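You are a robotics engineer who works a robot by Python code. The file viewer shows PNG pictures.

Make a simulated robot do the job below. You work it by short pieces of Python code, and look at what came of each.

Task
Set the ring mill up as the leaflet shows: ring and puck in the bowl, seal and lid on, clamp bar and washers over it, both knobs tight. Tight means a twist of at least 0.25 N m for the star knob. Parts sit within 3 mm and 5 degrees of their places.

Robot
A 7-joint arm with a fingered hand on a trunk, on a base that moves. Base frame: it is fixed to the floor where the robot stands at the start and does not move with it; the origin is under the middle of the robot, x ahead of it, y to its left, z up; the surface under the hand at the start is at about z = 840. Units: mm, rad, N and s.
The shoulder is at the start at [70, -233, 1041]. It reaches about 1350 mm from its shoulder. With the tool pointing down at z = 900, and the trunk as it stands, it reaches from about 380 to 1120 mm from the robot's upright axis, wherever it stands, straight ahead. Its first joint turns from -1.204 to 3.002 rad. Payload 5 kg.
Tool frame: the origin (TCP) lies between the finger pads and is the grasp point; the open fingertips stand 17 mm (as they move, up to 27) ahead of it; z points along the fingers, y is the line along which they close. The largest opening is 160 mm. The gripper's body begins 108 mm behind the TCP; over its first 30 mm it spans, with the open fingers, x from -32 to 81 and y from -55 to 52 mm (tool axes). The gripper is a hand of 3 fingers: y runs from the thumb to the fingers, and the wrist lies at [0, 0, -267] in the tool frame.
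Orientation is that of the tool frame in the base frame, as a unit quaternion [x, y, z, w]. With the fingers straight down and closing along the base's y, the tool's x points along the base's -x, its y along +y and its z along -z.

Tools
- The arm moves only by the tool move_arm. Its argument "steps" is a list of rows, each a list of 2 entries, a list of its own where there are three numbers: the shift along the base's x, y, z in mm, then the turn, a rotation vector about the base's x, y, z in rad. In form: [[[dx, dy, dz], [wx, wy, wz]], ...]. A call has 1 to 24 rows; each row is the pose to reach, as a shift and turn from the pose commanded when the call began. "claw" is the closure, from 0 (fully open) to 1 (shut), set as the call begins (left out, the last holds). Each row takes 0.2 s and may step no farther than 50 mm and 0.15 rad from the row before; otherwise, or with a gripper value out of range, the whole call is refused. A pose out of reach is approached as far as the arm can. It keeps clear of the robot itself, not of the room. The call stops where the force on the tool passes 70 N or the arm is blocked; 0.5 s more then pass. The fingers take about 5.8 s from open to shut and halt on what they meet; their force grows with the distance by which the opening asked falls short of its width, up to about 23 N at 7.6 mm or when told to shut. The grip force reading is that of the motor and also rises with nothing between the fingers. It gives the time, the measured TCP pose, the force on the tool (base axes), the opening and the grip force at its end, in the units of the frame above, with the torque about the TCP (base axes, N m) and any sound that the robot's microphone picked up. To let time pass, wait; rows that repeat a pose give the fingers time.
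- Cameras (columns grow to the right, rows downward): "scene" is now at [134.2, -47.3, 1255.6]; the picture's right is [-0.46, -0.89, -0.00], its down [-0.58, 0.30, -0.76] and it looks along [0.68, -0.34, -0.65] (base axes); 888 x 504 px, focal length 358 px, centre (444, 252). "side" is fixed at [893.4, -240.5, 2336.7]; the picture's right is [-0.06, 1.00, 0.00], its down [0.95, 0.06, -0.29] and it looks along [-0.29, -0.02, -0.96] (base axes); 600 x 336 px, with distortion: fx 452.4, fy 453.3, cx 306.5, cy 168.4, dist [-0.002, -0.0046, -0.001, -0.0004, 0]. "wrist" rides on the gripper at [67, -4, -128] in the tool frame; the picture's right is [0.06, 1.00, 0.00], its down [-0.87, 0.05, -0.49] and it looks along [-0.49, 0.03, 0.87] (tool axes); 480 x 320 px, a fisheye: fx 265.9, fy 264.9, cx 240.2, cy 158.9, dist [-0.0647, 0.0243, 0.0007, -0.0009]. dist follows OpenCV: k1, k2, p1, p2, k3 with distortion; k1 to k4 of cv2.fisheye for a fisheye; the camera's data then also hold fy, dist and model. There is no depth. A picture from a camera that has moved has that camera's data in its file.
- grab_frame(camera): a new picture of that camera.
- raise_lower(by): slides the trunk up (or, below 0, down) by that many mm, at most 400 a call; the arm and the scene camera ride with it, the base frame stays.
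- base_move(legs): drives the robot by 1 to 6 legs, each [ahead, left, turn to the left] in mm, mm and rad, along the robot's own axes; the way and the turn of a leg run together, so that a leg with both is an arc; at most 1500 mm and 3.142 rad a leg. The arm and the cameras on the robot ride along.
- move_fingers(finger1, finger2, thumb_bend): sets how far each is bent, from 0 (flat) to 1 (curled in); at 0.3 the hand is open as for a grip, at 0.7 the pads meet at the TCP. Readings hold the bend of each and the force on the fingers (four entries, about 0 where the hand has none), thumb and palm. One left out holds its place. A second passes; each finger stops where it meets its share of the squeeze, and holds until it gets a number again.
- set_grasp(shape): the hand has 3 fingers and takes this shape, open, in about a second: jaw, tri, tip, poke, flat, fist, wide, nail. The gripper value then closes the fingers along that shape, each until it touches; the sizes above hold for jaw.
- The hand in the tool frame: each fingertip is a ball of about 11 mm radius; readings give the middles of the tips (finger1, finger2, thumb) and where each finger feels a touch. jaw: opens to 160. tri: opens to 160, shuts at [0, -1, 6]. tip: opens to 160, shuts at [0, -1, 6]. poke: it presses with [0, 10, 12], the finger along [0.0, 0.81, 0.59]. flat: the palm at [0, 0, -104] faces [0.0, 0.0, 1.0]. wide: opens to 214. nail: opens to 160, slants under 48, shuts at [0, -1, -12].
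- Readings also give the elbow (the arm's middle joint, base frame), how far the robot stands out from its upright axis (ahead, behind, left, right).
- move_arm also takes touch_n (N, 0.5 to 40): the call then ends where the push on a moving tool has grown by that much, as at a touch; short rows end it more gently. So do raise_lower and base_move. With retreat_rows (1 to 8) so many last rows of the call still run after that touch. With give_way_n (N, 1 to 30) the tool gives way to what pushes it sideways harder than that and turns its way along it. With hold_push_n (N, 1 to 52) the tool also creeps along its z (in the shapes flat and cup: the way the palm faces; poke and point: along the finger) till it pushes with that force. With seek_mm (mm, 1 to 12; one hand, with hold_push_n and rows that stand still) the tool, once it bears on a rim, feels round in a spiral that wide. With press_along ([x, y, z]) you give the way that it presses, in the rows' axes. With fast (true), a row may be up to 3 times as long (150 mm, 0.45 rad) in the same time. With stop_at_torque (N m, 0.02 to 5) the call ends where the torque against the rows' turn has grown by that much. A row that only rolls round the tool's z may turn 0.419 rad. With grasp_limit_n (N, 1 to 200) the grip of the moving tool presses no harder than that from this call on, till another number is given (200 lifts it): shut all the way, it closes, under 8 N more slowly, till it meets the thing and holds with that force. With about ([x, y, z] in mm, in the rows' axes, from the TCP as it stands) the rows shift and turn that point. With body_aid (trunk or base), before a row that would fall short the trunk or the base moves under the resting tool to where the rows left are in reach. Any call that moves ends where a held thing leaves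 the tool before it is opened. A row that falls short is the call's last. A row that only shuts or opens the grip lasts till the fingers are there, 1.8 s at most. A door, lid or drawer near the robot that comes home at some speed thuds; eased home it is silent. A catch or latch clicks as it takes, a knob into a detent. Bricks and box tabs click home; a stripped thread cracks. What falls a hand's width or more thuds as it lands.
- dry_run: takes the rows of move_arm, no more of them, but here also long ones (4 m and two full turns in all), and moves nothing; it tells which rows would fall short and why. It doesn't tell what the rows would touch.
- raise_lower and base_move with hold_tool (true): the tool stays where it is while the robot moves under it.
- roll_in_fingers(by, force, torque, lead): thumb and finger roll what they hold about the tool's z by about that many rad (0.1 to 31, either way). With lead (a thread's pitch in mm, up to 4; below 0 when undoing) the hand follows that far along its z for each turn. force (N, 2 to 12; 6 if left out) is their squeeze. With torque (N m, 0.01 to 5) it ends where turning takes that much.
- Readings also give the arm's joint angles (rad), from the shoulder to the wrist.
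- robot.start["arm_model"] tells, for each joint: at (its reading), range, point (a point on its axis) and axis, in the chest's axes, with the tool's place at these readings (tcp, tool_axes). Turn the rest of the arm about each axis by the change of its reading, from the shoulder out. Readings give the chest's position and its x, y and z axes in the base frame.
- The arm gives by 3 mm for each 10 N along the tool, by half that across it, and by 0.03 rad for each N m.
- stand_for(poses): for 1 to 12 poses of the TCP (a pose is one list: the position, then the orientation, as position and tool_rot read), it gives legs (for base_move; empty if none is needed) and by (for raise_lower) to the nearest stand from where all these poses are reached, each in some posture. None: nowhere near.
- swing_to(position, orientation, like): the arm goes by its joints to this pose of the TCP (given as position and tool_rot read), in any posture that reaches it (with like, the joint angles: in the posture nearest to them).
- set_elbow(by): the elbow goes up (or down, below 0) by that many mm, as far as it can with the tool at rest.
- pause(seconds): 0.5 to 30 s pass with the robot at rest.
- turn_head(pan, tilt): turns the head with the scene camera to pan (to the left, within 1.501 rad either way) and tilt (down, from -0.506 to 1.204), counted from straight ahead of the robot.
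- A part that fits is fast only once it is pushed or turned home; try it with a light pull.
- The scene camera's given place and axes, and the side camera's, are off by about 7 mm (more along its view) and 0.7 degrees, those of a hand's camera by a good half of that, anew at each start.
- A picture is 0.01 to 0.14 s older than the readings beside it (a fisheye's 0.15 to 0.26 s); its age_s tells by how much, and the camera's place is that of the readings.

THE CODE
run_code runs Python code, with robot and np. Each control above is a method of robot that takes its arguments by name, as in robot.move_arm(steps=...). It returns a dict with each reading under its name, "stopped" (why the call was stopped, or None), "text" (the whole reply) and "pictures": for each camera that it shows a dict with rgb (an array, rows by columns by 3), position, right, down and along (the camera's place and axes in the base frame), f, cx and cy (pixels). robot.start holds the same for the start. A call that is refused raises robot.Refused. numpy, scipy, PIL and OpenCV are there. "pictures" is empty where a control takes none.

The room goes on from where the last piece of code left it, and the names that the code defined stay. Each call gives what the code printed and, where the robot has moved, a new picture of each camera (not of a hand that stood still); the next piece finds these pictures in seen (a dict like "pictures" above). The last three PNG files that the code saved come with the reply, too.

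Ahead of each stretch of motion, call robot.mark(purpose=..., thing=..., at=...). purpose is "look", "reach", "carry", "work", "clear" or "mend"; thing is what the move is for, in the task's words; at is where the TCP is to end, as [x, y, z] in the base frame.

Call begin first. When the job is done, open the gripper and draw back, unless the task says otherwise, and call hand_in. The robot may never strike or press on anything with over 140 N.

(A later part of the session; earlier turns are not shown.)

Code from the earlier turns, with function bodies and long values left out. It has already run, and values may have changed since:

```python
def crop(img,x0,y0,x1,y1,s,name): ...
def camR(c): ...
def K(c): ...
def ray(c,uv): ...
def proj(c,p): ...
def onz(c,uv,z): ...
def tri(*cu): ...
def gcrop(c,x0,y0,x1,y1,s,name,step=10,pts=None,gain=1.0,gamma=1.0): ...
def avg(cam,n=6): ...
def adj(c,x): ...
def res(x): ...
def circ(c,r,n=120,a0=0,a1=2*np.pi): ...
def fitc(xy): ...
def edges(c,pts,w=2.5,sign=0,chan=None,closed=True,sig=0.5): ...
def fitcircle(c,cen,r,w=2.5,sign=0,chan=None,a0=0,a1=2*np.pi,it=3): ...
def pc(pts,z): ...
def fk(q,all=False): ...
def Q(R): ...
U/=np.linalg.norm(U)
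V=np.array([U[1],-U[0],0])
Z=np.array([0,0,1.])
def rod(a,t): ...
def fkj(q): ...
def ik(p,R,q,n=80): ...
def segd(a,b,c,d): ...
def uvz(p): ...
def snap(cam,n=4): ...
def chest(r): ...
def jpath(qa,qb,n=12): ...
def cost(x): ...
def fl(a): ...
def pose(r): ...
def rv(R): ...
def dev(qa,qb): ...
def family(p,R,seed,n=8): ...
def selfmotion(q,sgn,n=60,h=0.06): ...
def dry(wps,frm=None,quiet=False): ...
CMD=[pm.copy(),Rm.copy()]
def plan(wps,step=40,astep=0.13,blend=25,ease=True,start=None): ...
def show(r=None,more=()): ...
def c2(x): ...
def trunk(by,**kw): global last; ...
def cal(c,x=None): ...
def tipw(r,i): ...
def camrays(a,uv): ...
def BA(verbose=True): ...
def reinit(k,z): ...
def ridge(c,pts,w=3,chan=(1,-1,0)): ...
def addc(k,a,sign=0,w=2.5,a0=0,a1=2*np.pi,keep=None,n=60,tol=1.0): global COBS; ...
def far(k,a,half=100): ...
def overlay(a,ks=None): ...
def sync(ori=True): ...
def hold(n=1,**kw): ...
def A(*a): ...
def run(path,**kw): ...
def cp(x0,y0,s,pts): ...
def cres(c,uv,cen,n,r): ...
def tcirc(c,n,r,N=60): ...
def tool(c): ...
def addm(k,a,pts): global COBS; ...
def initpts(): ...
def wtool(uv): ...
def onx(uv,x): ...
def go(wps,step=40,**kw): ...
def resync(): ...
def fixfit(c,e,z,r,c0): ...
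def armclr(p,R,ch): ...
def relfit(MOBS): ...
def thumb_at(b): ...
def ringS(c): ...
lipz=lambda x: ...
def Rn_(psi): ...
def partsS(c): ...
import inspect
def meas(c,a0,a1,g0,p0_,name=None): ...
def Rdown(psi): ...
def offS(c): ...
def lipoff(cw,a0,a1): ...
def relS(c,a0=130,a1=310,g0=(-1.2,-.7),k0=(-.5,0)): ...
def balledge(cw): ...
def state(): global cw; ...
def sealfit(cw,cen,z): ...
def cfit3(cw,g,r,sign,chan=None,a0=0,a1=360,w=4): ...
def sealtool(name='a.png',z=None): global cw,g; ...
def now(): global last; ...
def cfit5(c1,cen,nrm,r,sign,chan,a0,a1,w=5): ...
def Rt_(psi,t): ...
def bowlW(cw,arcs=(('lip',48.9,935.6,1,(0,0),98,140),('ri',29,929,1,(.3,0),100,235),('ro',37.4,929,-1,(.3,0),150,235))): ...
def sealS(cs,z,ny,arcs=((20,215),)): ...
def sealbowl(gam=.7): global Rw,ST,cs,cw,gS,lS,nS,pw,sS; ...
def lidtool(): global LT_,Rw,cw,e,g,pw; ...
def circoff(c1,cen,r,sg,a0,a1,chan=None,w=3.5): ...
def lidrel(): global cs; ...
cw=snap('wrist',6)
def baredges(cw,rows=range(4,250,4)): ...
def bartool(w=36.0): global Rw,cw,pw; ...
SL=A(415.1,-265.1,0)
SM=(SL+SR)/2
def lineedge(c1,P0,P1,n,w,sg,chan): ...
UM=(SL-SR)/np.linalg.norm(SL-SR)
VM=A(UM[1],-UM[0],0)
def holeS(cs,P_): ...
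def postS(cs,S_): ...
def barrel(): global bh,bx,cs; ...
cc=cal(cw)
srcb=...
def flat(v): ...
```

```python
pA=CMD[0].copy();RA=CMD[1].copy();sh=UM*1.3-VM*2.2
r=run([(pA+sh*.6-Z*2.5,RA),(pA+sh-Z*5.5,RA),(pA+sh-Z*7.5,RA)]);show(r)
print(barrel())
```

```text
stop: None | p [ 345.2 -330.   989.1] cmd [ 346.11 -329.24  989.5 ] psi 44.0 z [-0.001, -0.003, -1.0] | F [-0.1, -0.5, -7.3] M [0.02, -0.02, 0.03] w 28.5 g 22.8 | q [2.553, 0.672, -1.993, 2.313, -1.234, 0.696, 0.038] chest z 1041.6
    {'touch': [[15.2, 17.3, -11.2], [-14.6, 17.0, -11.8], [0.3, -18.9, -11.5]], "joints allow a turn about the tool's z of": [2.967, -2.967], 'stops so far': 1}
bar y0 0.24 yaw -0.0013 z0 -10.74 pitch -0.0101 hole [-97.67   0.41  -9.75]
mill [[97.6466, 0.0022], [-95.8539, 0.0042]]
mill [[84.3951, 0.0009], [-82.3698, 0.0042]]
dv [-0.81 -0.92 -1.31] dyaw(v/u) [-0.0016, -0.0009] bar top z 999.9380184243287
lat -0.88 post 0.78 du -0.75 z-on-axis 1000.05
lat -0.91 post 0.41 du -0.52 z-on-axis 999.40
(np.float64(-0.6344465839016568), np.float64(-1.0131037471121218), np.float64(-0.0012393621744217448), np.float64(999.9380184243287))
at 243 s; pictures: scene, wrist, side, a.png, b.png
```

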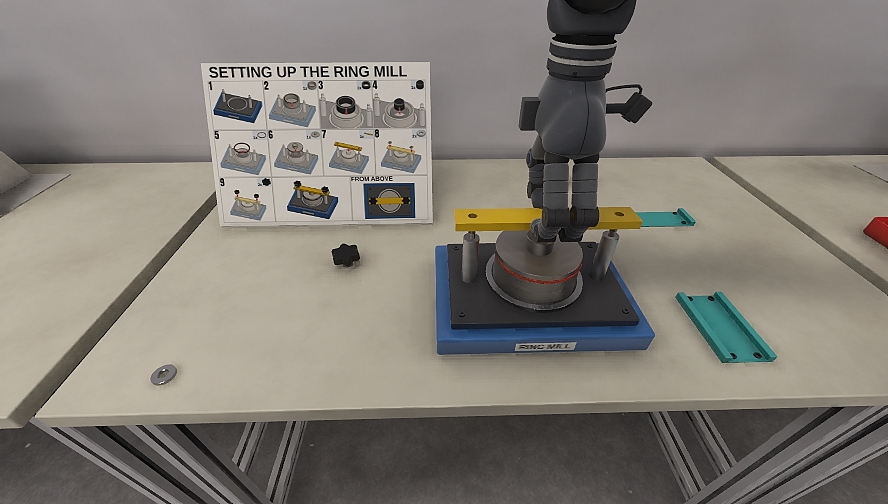

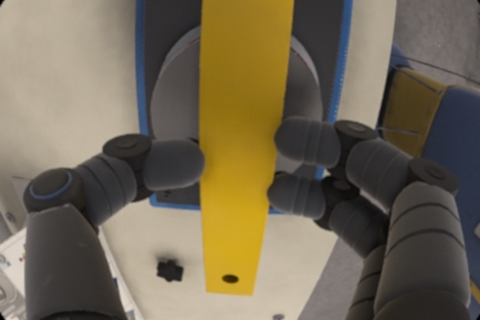

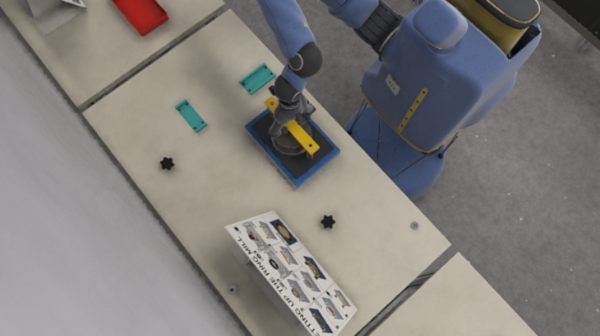

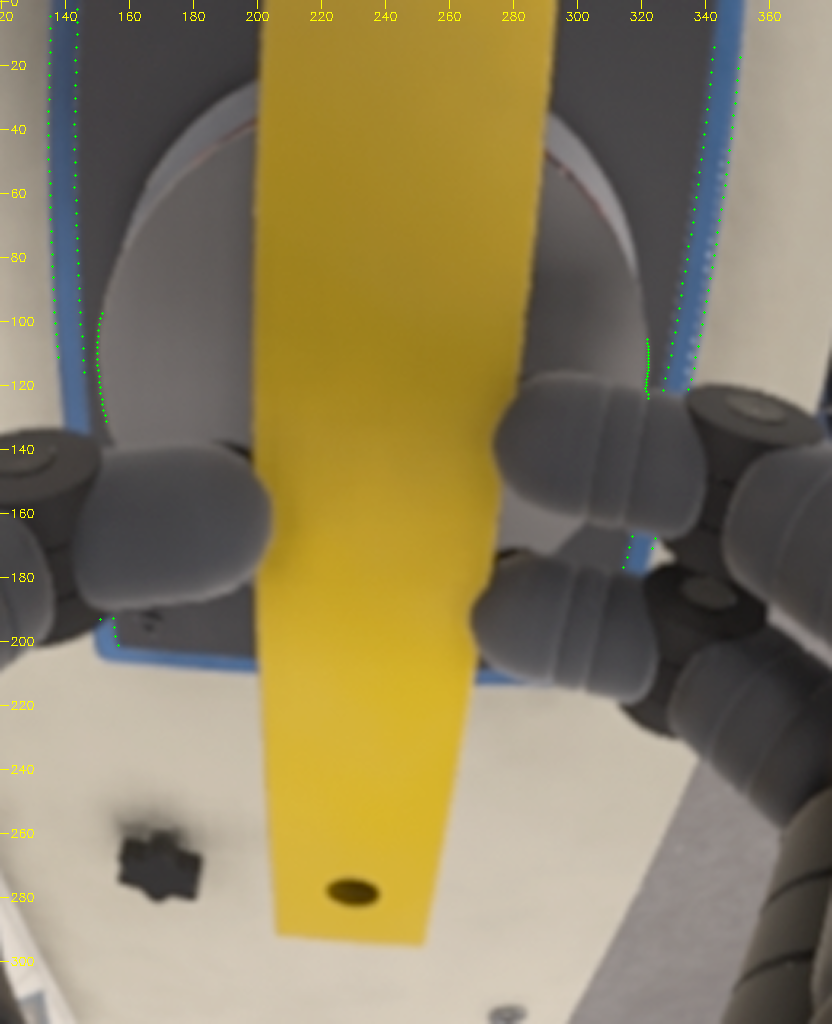

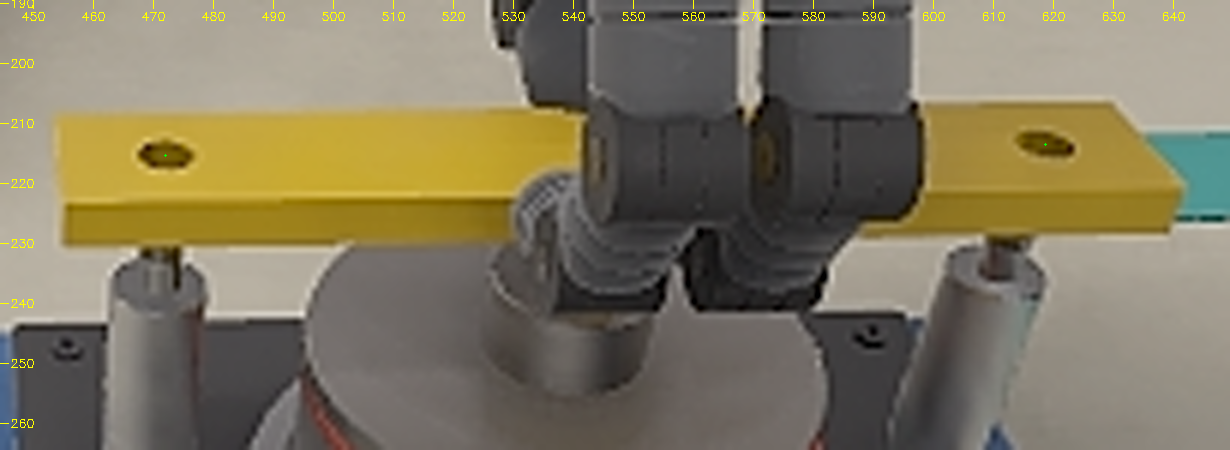

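```python
pA=CMD[0].copy();RA=CMD[1].copy();sh=UM*.5+VM*.9
r=run([(pA+sh-Z*k,RA) for k in(.7,1.8,3.2,4.6,6)],touch_n=4);show(r,('finger forces',))
print(barrel())
```

```text
stop: None | p [ 346.4 -330.2  984.2] cmd [ 347.1  -329.53  983.5 ] psi 44.0 z [-0.001, -0.003, -1.0] | F [-0.5, -0.6, -7.6] M [-0.01, -0.01, -0.01] w 28.5 g 23.1 | q [2.543, 0.672, -1.995, 2.316, -1.23, 0.686, 0.042] chest z 1041.7 ('finger forces', [9.1, 8.2, 0.0, 0.1, 16.5, 0.0])
    {'touch': [[15.3, 17.1, -11.0], [-14.6, 17.4, -12.1], [0.8, -18.4, -10.6]], "joints allow a turn about the tool's z of": [2.967, -2.967], 'stops so far': 1}
bar y0 0.23 yaw -0.0012 z0 -10.75 pitch -0.0094 hole [-97.6    0.33  -9.83]
mill [[95.4517, -0.0015], [-98.3508, 0.0043]]
mill [[82.3541, 0.0002], [-84.858, 0.003]]
dv [-0.32 -0.52 -1.07] dyaw(v/u) [-0.0011, -0.0013] bar top z 993.8553956349215
lat -0.45 post 1.30 du -0.36 z-on-axis 994.71
lat 0.67 post -0.01 du 1.12 z-on-axis 993.99
(np.float64(0.37857766348418426), np.float64(-0.6359478978526439), np.float64(-0.0012155943348932474), np.float64(993.8553956349215))
at 244 s; pictures: scene, wrist, side, a.png, b.png
```

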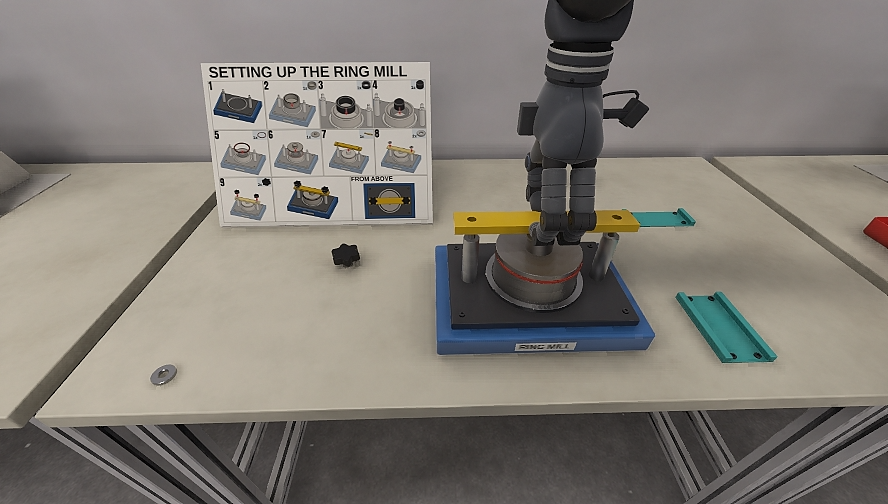

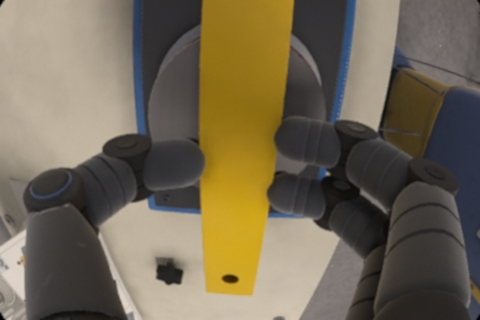

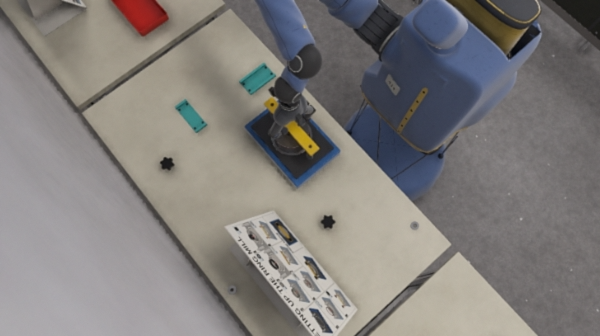

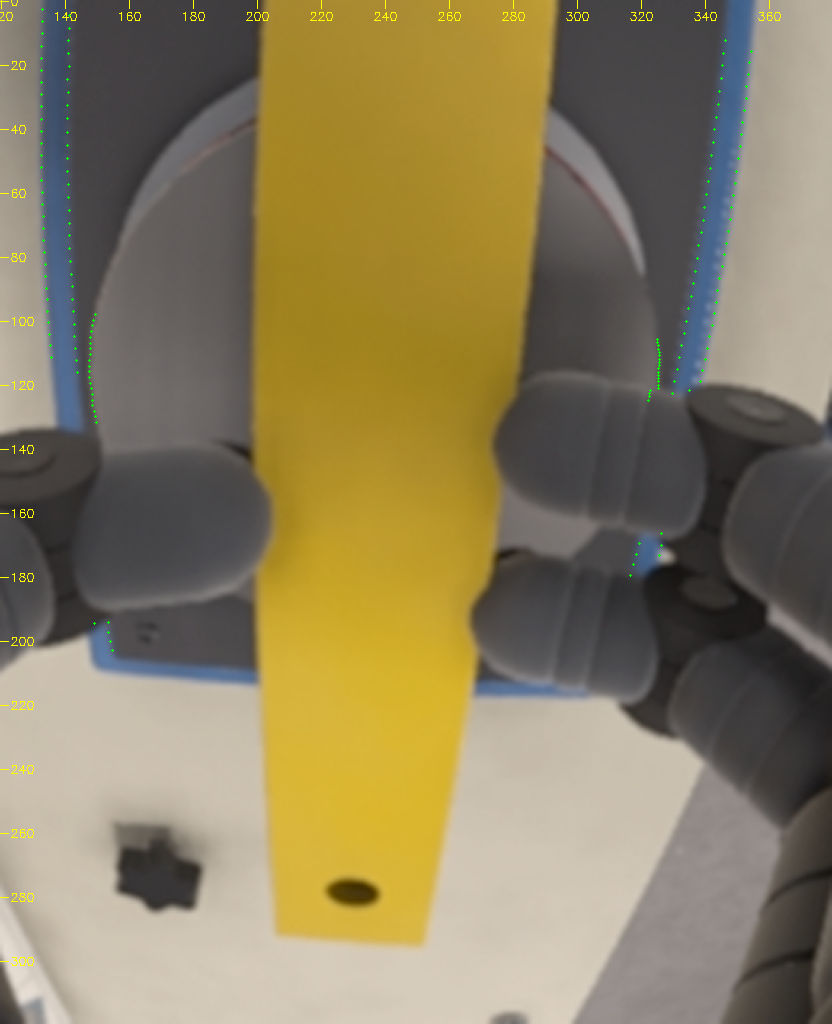

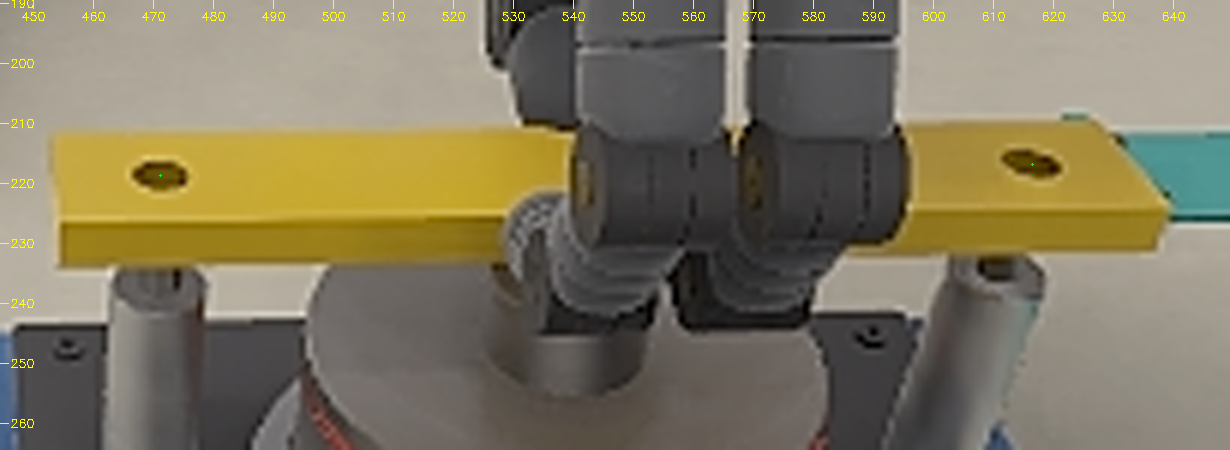

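```python
pA=CMD[0].copy();RA=CMD[1].copy();sh=VM*.4-UM*.2
r=run([(pA+sh-Z*k,RA) for k in(3,7,11,14.5,17,19,20.5)],touch_n=10);show(r,('finger forces',))
print(barrel())
```

```text
stop: None | p [ 348.3 -330.8  965.4] cmd [ 347.23 -329.96  963.  ] psi 44.0 z [0.002, -0.004, -1.0] | F [-1.6, -0.4, -1.1] M [-0.06, -0.12, 0.02] w 29.5 g 23.0 | q [2.52, 0.674, -2.007, 2.334, -1.211, 0.646, 0.059] chest z 1042.3 ('finger forces', [11.3, 10.7, 0.0, 0.0, 20.6, 0.0])
    {'touch': [[15.1, 17.3, -12.3], [-14.5, 17.2, -11.6], [0.0, -18.8, -12.5]], "joints allow a turn about the tool's z of": [2.967, -2.967], 'stops so far': 1}
bar y0 0.14 yaw -0.0008 z0 -11.43 pitch -0.0125 hole [-98.75  -0.23 -10.2 ]
mill [[96.7575, 0.0007], [-97.3969, 0.004]]
mill [[83.523, -0.0], [-83.9629, 0.0021]]
dv [ 0.25  0.15 -0.3 ] dyaw(v/u) [-0.0017, -0.0004] bar top z 976.3923892424806
lat -1.06 post 0.95 du -1.06 z-on-axis 979.17
lat -0.41 post 0.36 du -0.56 z-on-axis 979.79
(np.float64(-0.8106203501191193), np.float64(0.0315988148747719), np.float64(-0.0010390536560282184), np.float64(976.3923892424806))
at 246 s; pictures: scene, wrist, side, a.png, b.png
```

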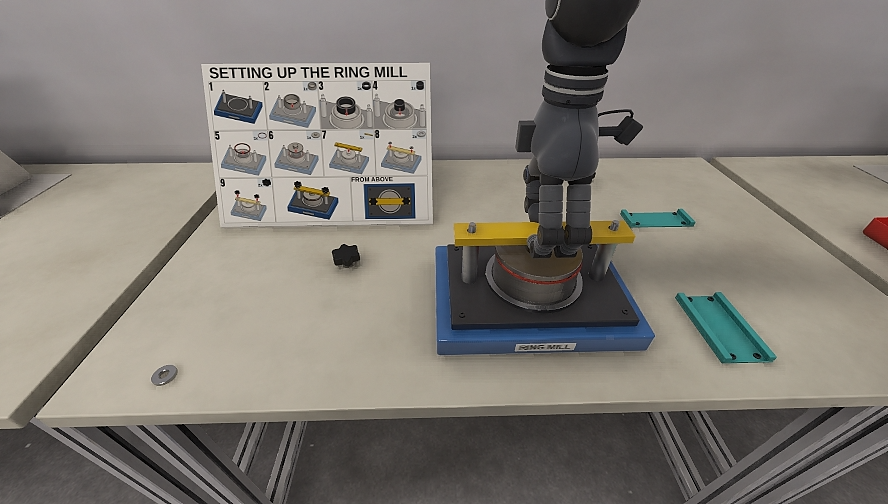

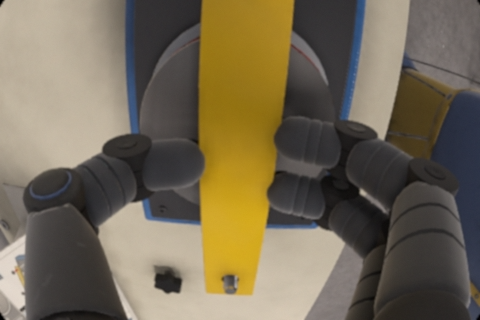

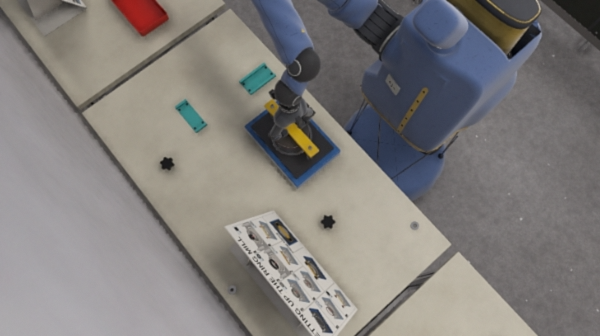

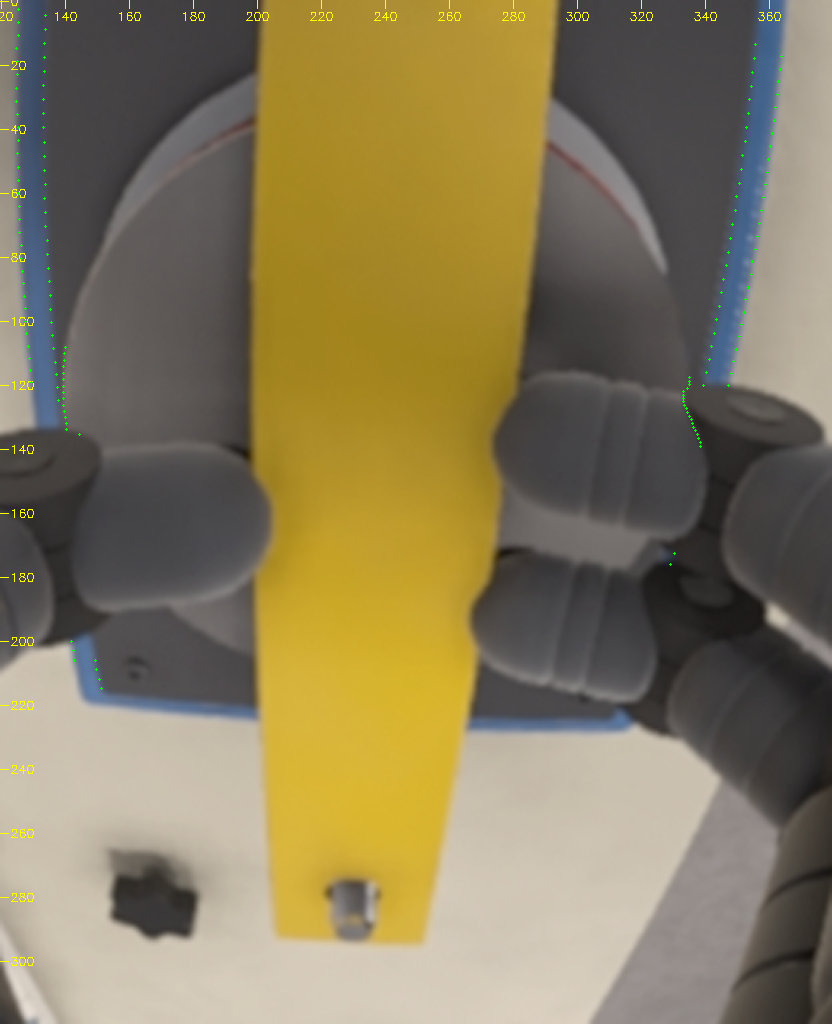

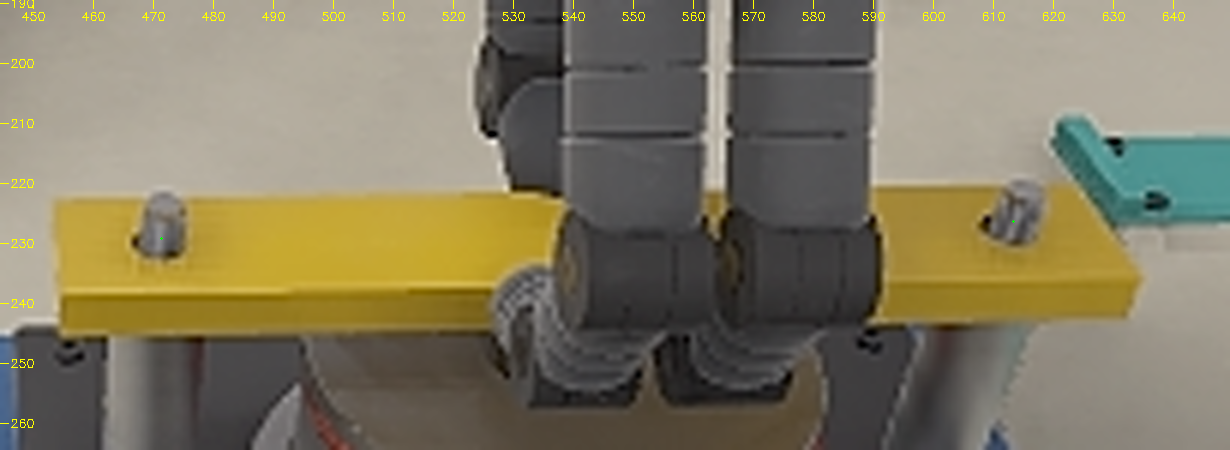

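```python
robot.mark(purpose='clear',thing='clamp bar',at=[347,-330,1020])
pA=CMD[0].copy();RA=CMD[1].copy()
r=run([(pA,RA)],claw=.735);show(r,('finger forces',))
assert max(r['finger forces'])<1.5
r=run([(pA+Z*k,RA) for k in(5,16,30)]);show(r,('finger forces',))
W1=A(618.8,97.2,0)
resync();path=plan([(pA+U*25+Z*70,Rdown(40)),(SL+U*60-V*20+Z*1035,Rdown(25)),(W1-U*45+V*15+Z*945,Rdown(10)),(W1+Z*872,Rdown(10))],step=40,blend=22)
print(len(path));ok=dry(path)
```

```text
stop: None | p [ 348.4 -330.9  965.7] cmd [ 347.23 -329.96  963.  ] psi 44.0 z [-0.001, -0.003, -1.0] | F [-0.2, 0.4, -0.5] M [-0.06, 0.02, 0.01] w 39.8 g 0.0 | q [2.52, 0.672, -2.005, 2.332, -1.213, 0.648, 0.058] chest z 1042.2 ('finger forces', [0.0, 0.1, 0.0, 0.1, 0.0, 0.1])
    {'mean force': [-0.35, 0.27, -1.17], "joints allow a turn about the tool's z of": [2.967, -2.967], 'stops so far': 1}
stop: None | p [ 347.9 -330.2  995. ] cmd [ 347.23 -329.96  993.  ] psi 44.0 z [0.001, -0.002, -1.0] | F [0.0, -0.2, 0.7] M [0.0, 0.02, -0.01] w 39.8 g 0.1 | q [2.55, 0.674, -1.988, 2.304, -1.244, 0.702, 0.028] chest z 1042.2 ('finger forces', [0.0, 0.0, 0.0, 0.0, 0.1, 0.0])
    {"joints allow a turn about the tool's z of": [2.967, -2.967], 'stops so far': 1}
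17
every row is in reach
at 249 s; pictures: scene, wrist, side
```

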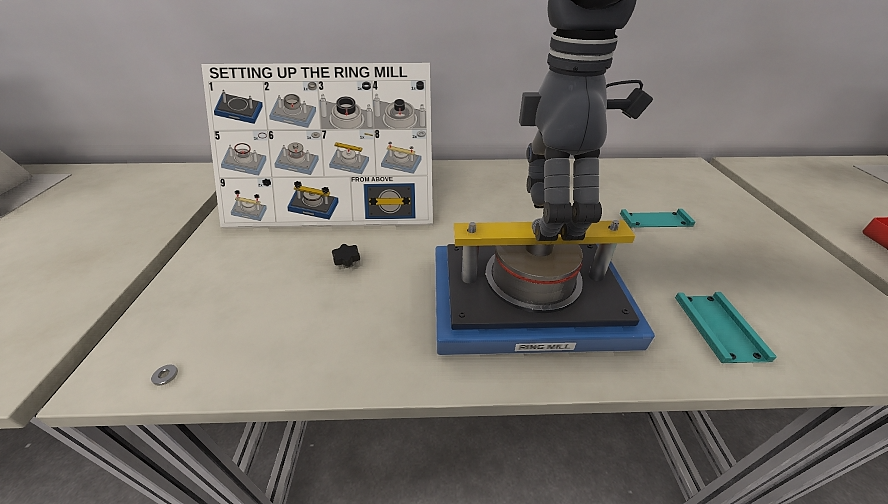

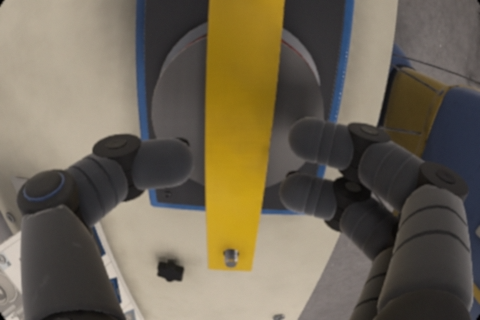

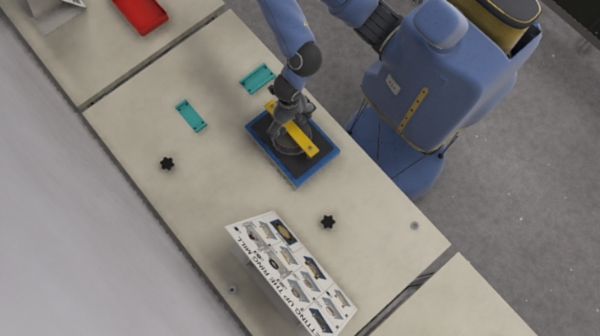

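```python
robot.mark(purpose='reach',thing='washer',at=[618.8,97.2,839])
r=run(path,claw=.81);show(r,('fingertips','elbow'))
cw=snap('wrist',6);cs=snap('scene',8);CS_bar=cs;pw,Rw=tool(cw);cc=cal(cw)
uv=proj(cc,[W1+Z*844])[0]
h,hr,er,e=fitcircle(cc,W1+Z*843.5,14.3,4,0);print(h,hr,er,Rw.T@(h-pw))
gcrop(cw,uv[0]-45,uv[1]-40,uv[0]+45,uv[1]+40,11,'a.png',pts=e);gcrop(cs,445,205,650,310,6,'b.png',gamma=.8)
```

```text
stop: None | p [618.5  96.1 871.5] cmd [618.8  97.2 872. ] psi 10.0 z [-0.004, 0.004, -1.0] | F [-0.3, -0.5, -0.7] M [0.02, 0.0, -0.03] w 31.0 g 0.0 | q [2.279, -0.23, -1.695, 1.916, -1.028, 0.541, 1.295] chest z 1041.8 ('fingertips', [[15.3, 25.5, -12.0], [-15.0, 23.6, -12.1], [0.1, -27.6, -13.6]]) ('elbow', [387.3, -245.6, 1388.7])
    {"joints allow a turn about the tool's z of": [1.745, -1.396], 'stops so far': 1}
[618.79  97.06 843.5 ] 13.553115305611986 0.14042434579609697 [-2.    1.36 27.94]
at 254 s; pictures: scene, wrist, side, a.png, b.png
```

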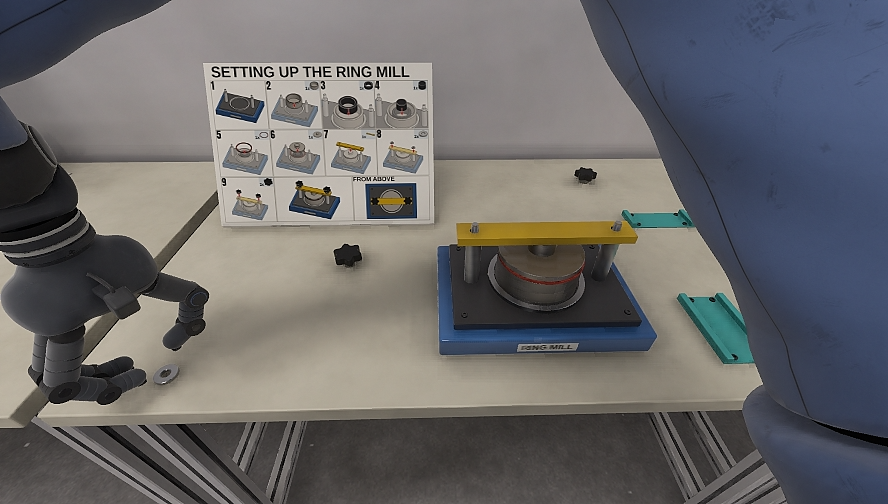

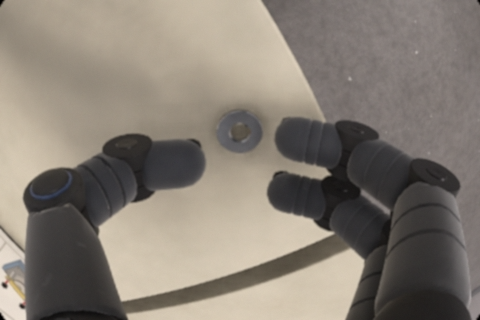

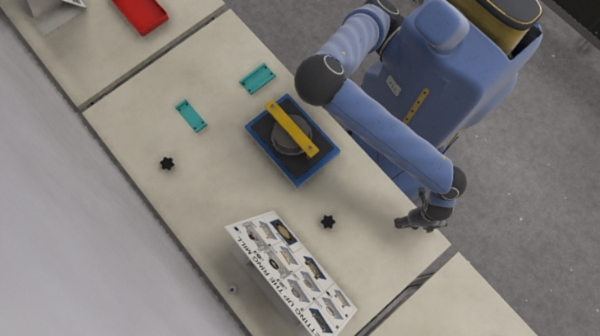

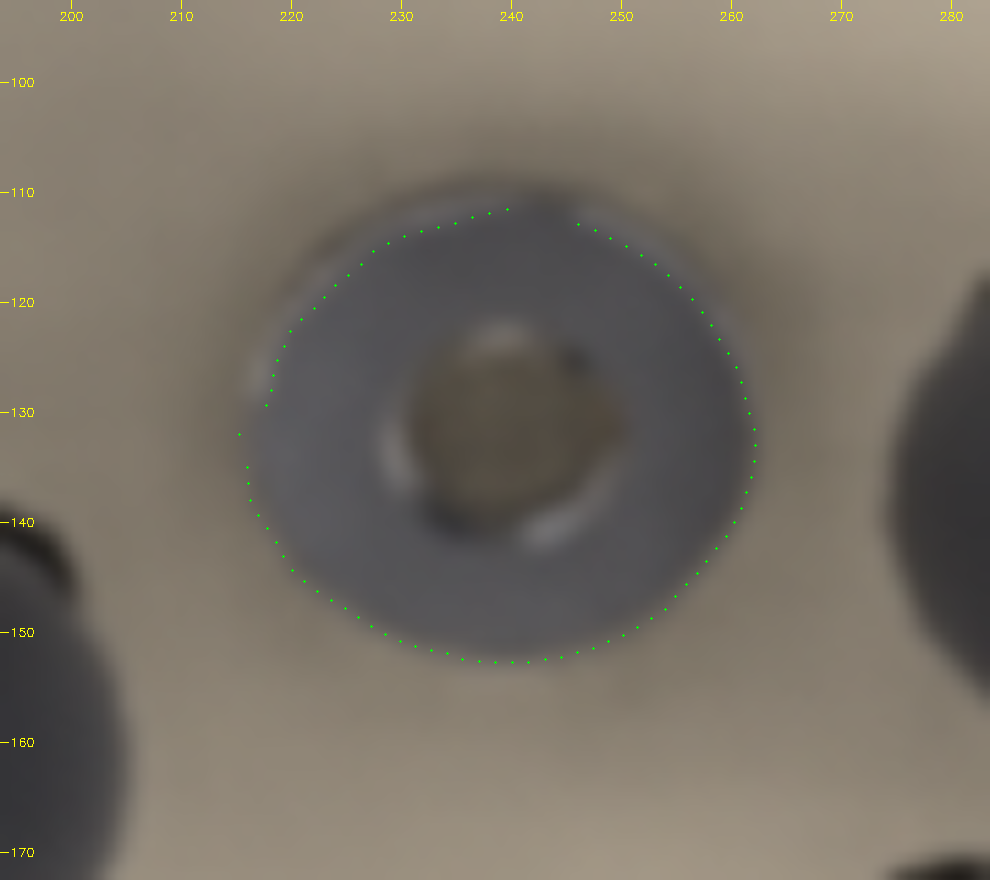

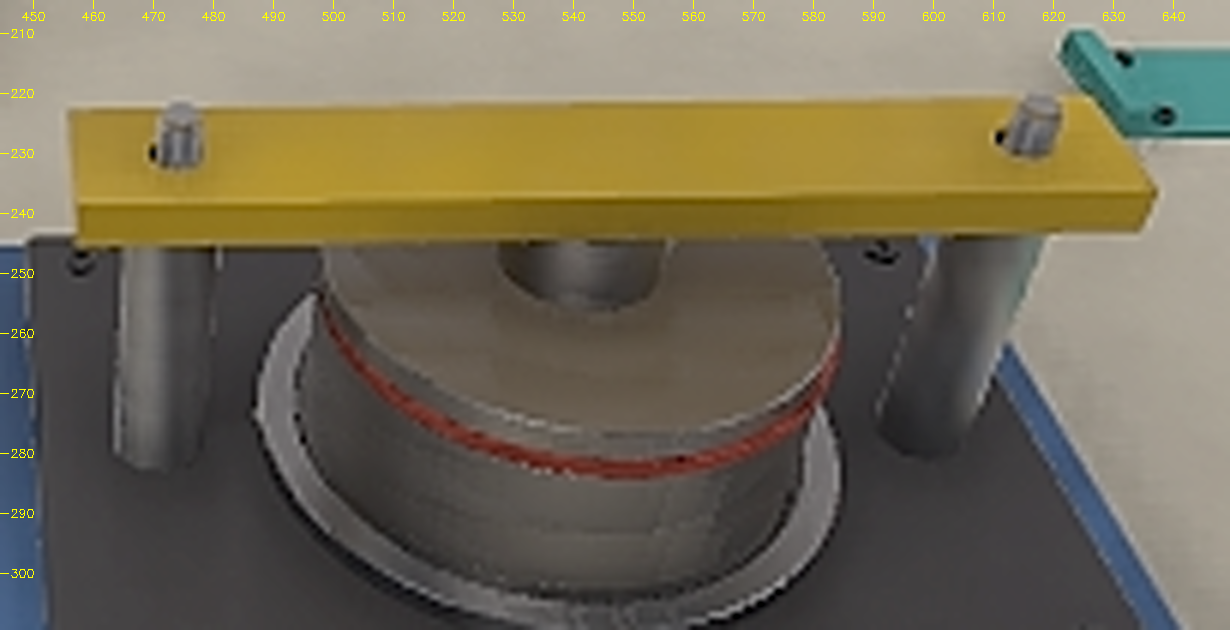

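```python
def pinch(hw,tgt,psi,lim=7):
    global r
    pA=CMD[0].copy();RA=Rt_(psi,-.8);sh=flat(hw-pw)-flat(RA@A(tgt[0],tgt[1],0));h=pw[2]-838.3
    r=run([(pA+sh*.55-Z*8,RA),(pA+sh-Z*(h-14),RA),(pA+sh-Z*(h-7),RA)])
    r=run([(pA+sh-Z*(h+k),RA) for k in(-3.5,-1.5,0,1,2,3,4,5)],touch_n=3);show(r,('finger forces',))
    assert r['stopped'] and abs(r['position'][2]-839)<2.6
    r=hold(5,claw=1,grasp_limit_n=lim,hold_push_n=3);show(r,('finger forces','fingertips'))
def washtool(zt=-4.8,name='a.png'):
    global cw,pw,Rw,WT_
    cw=snap('wrist',6);pw,Rw=tool(cw);cc=cal(cw);c0=pw+Rw@A(0,-.5,zt)
    for i in range(3):
        pts=[np.array([c0+Rw@A(14*np.cos(a),14*np.sin(a),0) for a in np.radians(np.linspace(a0,a1,30))]) for a0,a1 in((150,235),(-50,30))]
        ee=[]
        for P_ in pts:
            e=edges(cc,P_,4 if i==0 else 2.5,0)
            if len(e):ee.append(e)
        e=np.vstack(ee);c0,er=fixfit(cc,ee[0],c0[2],14,c0)
    WT_=Rw.T@(c0-pw);print('washer in tool',WT_,er)
    gcrop(cw,185,110,295,210,10,name,pts=e,gamma=.7)
pinch(h,(0,-.6),10)
washtool()
```

```text
stop: stopped in row 5: the force on the tool changed by as much as was asked; the commanded pose now lies on the row's line, as far along as the tool got | p [618.2  97.5 839.2] cmd [618.2  97.5 839.2] psi 10.0 z [-0.003, 0.016, -1.0] | F [-0.1, -0.6, 1.7] M [-0.08, -0.02, -0.05] w 30.1 g 0.1 | q [2.243, -0.246, -1.728, 1.93, -0.998, 0.492, 1.309] chest z 1041.1 ('finger forces', [0.0, 0.0, 0.0, 0.1, 2.2, 0.0])
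    {'touch': [None, None, [-0.3, -27.3, -1.5]], "joints allow a turn about the tool's z of": [1.745, -1.396], 'stops so far': 1, 'stopped in row 5': "the force on the tool changed by as much as was asked; the commanded pose now lies on the row's line, as far along as the tool got"}
stop: None | p [618.6  97.4 839.1] cmd [618.6  97.4 839.1] psi 10.0 z [-0.004, 0.018, -1.0] | F [-0.9, 0.7, 2.9] M [0.03, -0.02, -0.04] w 15.7 g 6.9 | q [2.243, -0.246, -1.728, 1.929, -0.998, 0.49, 1.309] chest z 1041.1 ('finger forces', [3.8, 4.0, 0.0, 0.0, 6.5, 0.0]) ('fingertips', [[15.9, 17.2, -11.9], [-15.5, 18.6, -11.6], [0.7, -20.3, -13.7]])
    {'mean force': [-0.5, 0.54, 2.88], 'touch': [[9.2, 10.4, -2.1], [-9.2, 11.6, -1.5], [1.1, -12.0, -5.3]], "joints allow a turn about the tool's z of": [1.745, -1.396], 'stops so far': 1}
washer in tool [-1.83  2.08 -4.75] 0.1439325465081911
at 258 s; pictures: scene, wrist, side, a.png
```

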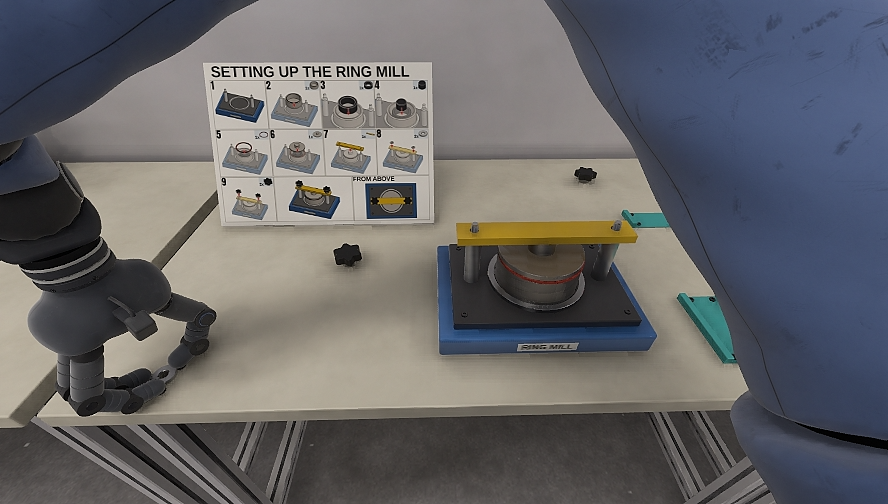

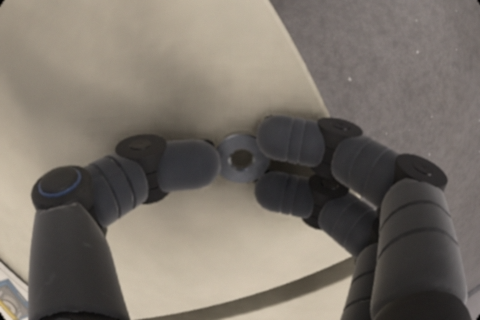

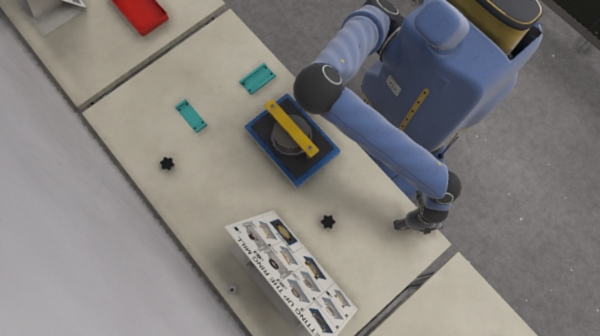

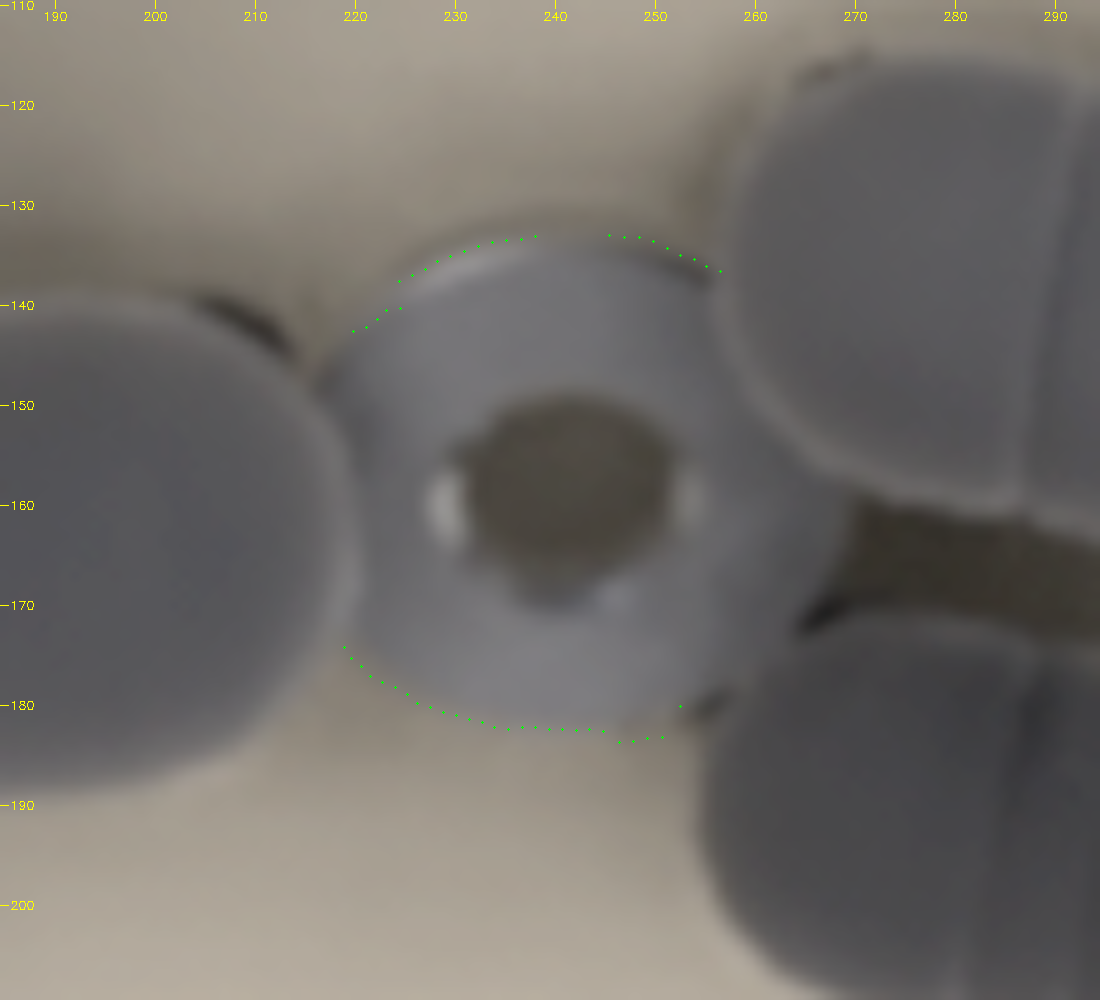

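```python
robot.mark(purpose='carry',thing='washer',at=[415.1,-265.1,976])
pA=CMD[0].copy();RA=CMD[1].copy()
r=run([(pA+Z*k,RA) for k in(3,9,17,25)]);show(r,('finger forces','fingertips'))
washtool()
cs=snap('scene',5);uv=proj(cal(cs),[pw])[0];gcrop(cs,uv[0]-45,uv[1]-40,uv[0]+45,uv[1]+40,10,'b.png',gamma=.7)
```

```text
stop: None | p [618.  100.3 863.8] cmd [618.6  97.4 864.1] psi 10.0 z [-0.004, 0.018, -1.0] | F [0.1, 0.4, -0.1] M [0.02, 0.0, 0.0] w 14.9 g 6.9 | q [2.265, -0.232, -1.7, 1.923, -1.014, 0.525, 1.302] chest z 1041.1 ('finger forces', [3.1, 3.2, 0.0, 0.0, 5.2, 0.0]) ('fingertips', [[15.9, 17.2, -11.9], [-15.0, 17.9, -10.4], [0.0, -20.5, -12.6]])
    {'touch': [[9.5, 10.1, -1.1], [-9.4, 10.7, -1.0], [1.6, -13.2, -3.0]], "joints allow a turn about the tool's z of": [1.745, -1.571], 'stops so far': 1}
washer in tool [-0.94  2.09 -4.76] 0.07047498080003134
at 259 s; pictures: scene, wrist, side, a.png, b.png
```

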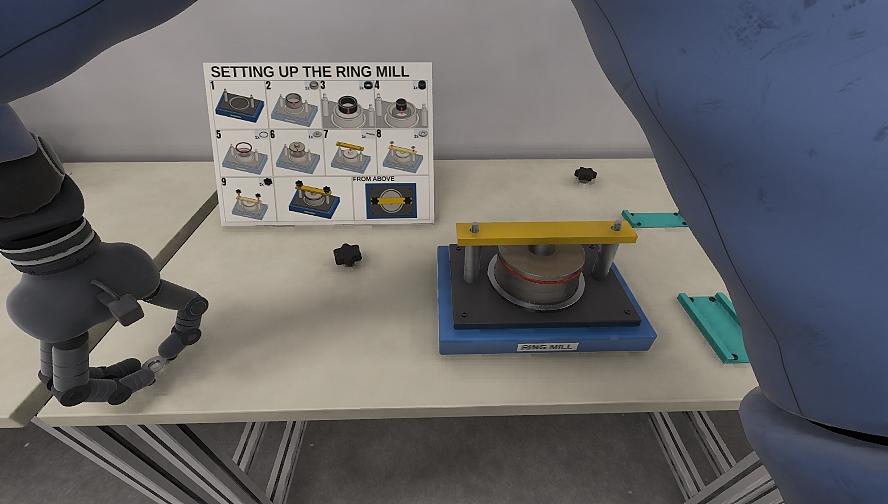

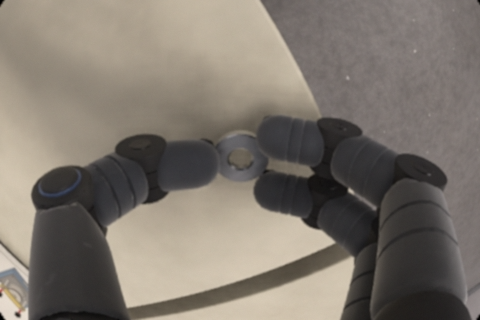

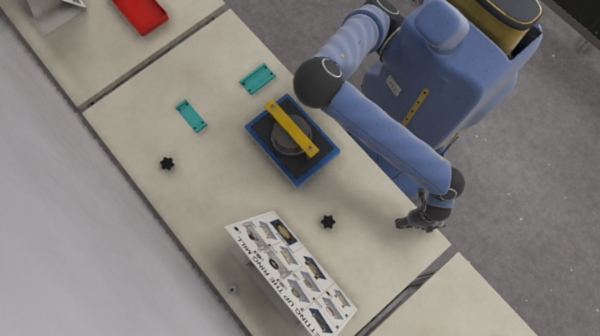

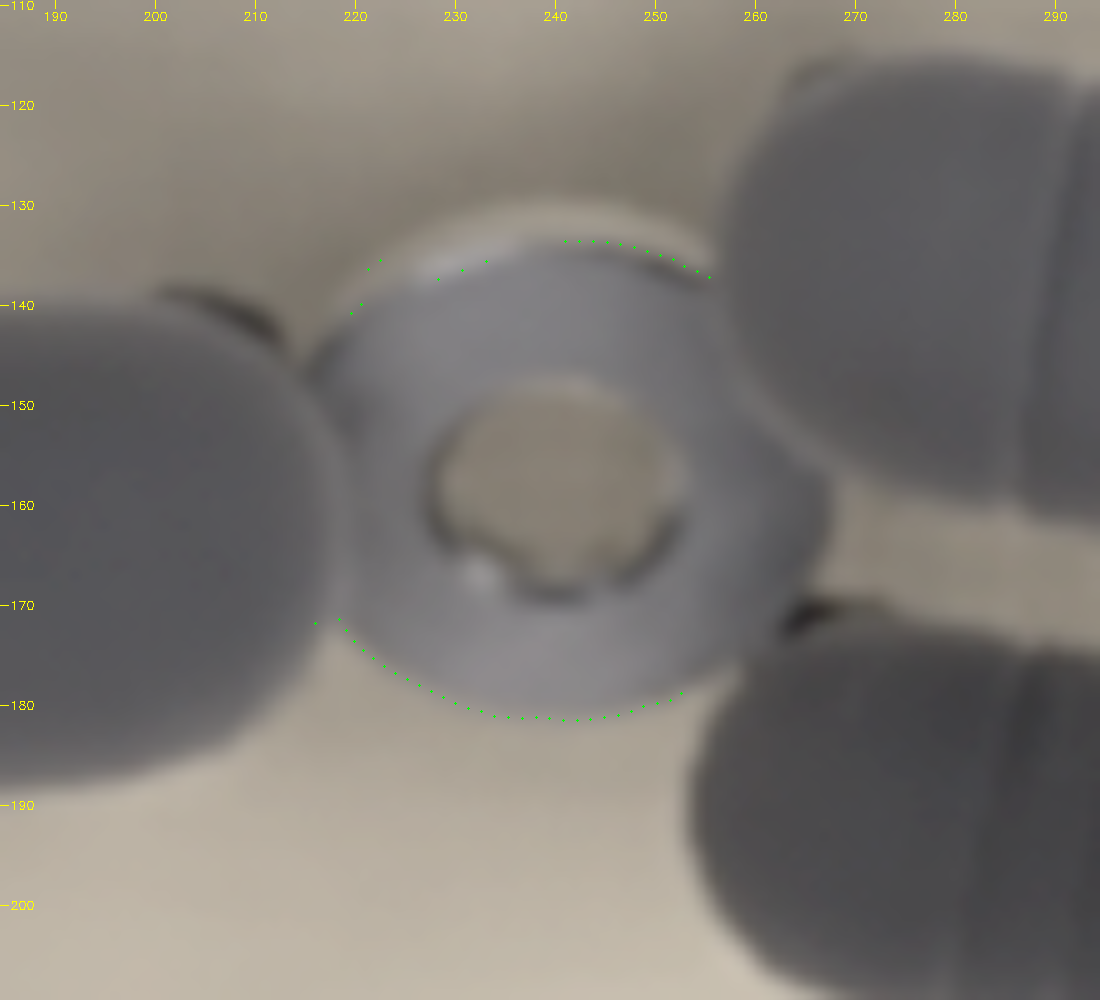

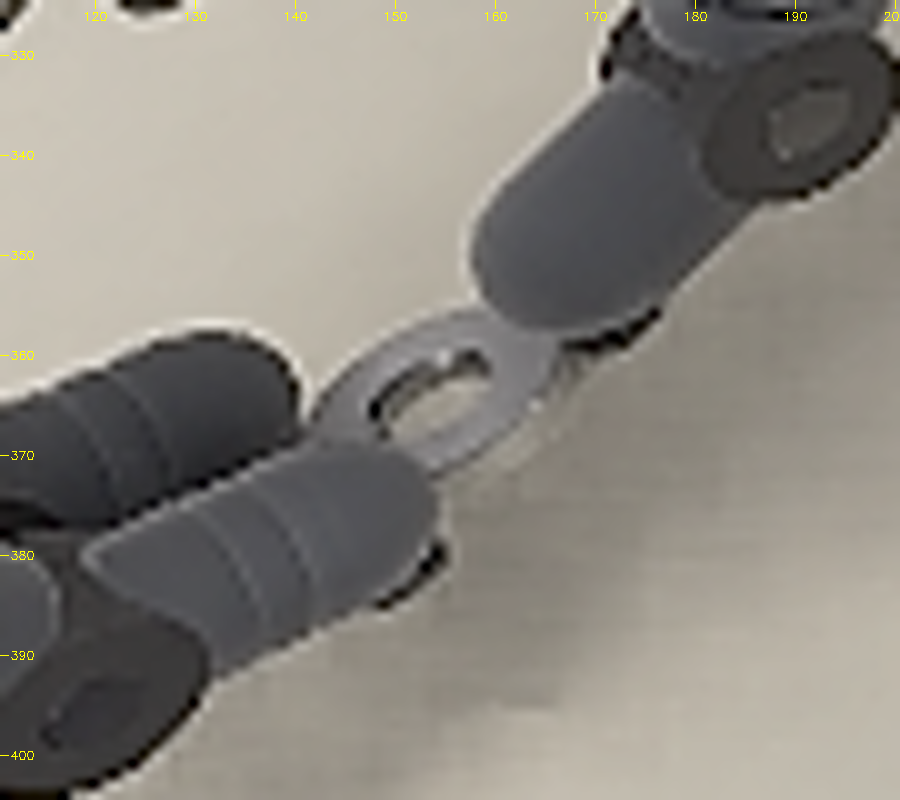

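```python
def washpos(px):
    cc=cal(cw);o=Rw.T@(cc['position']-pw);D_=Rw.T@ray(cc,np.array([px],float)).ravel();return o+D_*(0-o[0])/D_[0]
WT_=washpos((240,158.3));print(WT_)
Rp=Rt_(-45,-.5);pe=SL+Z*1008-Rp@WT_
resync();path=plan([(W1-U*70+V*30+Z*960,Rt_(0,-.8)),(pe+U*130-V*10+Z*22,Rt_(-38,-.5)),(pe+U*12+Z*16,Rp),(pe,Rp)],step=34,blend=20)
assert dry(path).startswith('every')
r=run(path);show(r,('finger forces',))
def looks(S_,sc=9):
    global cw,cs,pw,Rw
    cw=snap('wrist',6);cs=snap('scene',8);pw,Rw=tool(cw)
    uv=proj(cal(cs),[S_+Z*990])[0];gcrop(cs,uv[0]-32,uv[1]-30,uv[0]+32,uv[1]+26,16,'b.png',gamma=.8,step=5)
    gcrop(cw,180,85,300,205,sc,'a.png',gamma=.8)
looks(SL)
```

```text
[ 0.    1.61 -6.52]
every row is in reach
stop: None | p [ 414.2 -266.6 1000.7] cmd [ 414.   -266.2  1001.46] psi -44.8 z [0.001, 0.008, -1.0] | F [-0.2, -1.2, 0.2] M [0.01, -0.02, -0.02] w 14.6 g 7.0 | q [2.454, 0.532, -1.841, 2.239, -1.23, 0.709, 1.721] chest z 1041.8 ('finger forces', [2.6, 4.0, 0.1, 0.1, 6.0, 0.1])
    {'touch': [[9.4, 9.2, -1.9], [-9.4, 10.9, -1.8], [2.0, -12.1, -3.4]], "joints allow a turn about the tool's z of": [1.222, -4.712], 'stops so far': 1}
at 263 s; pictures: scene, wrist, side, b.png, a.png
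```

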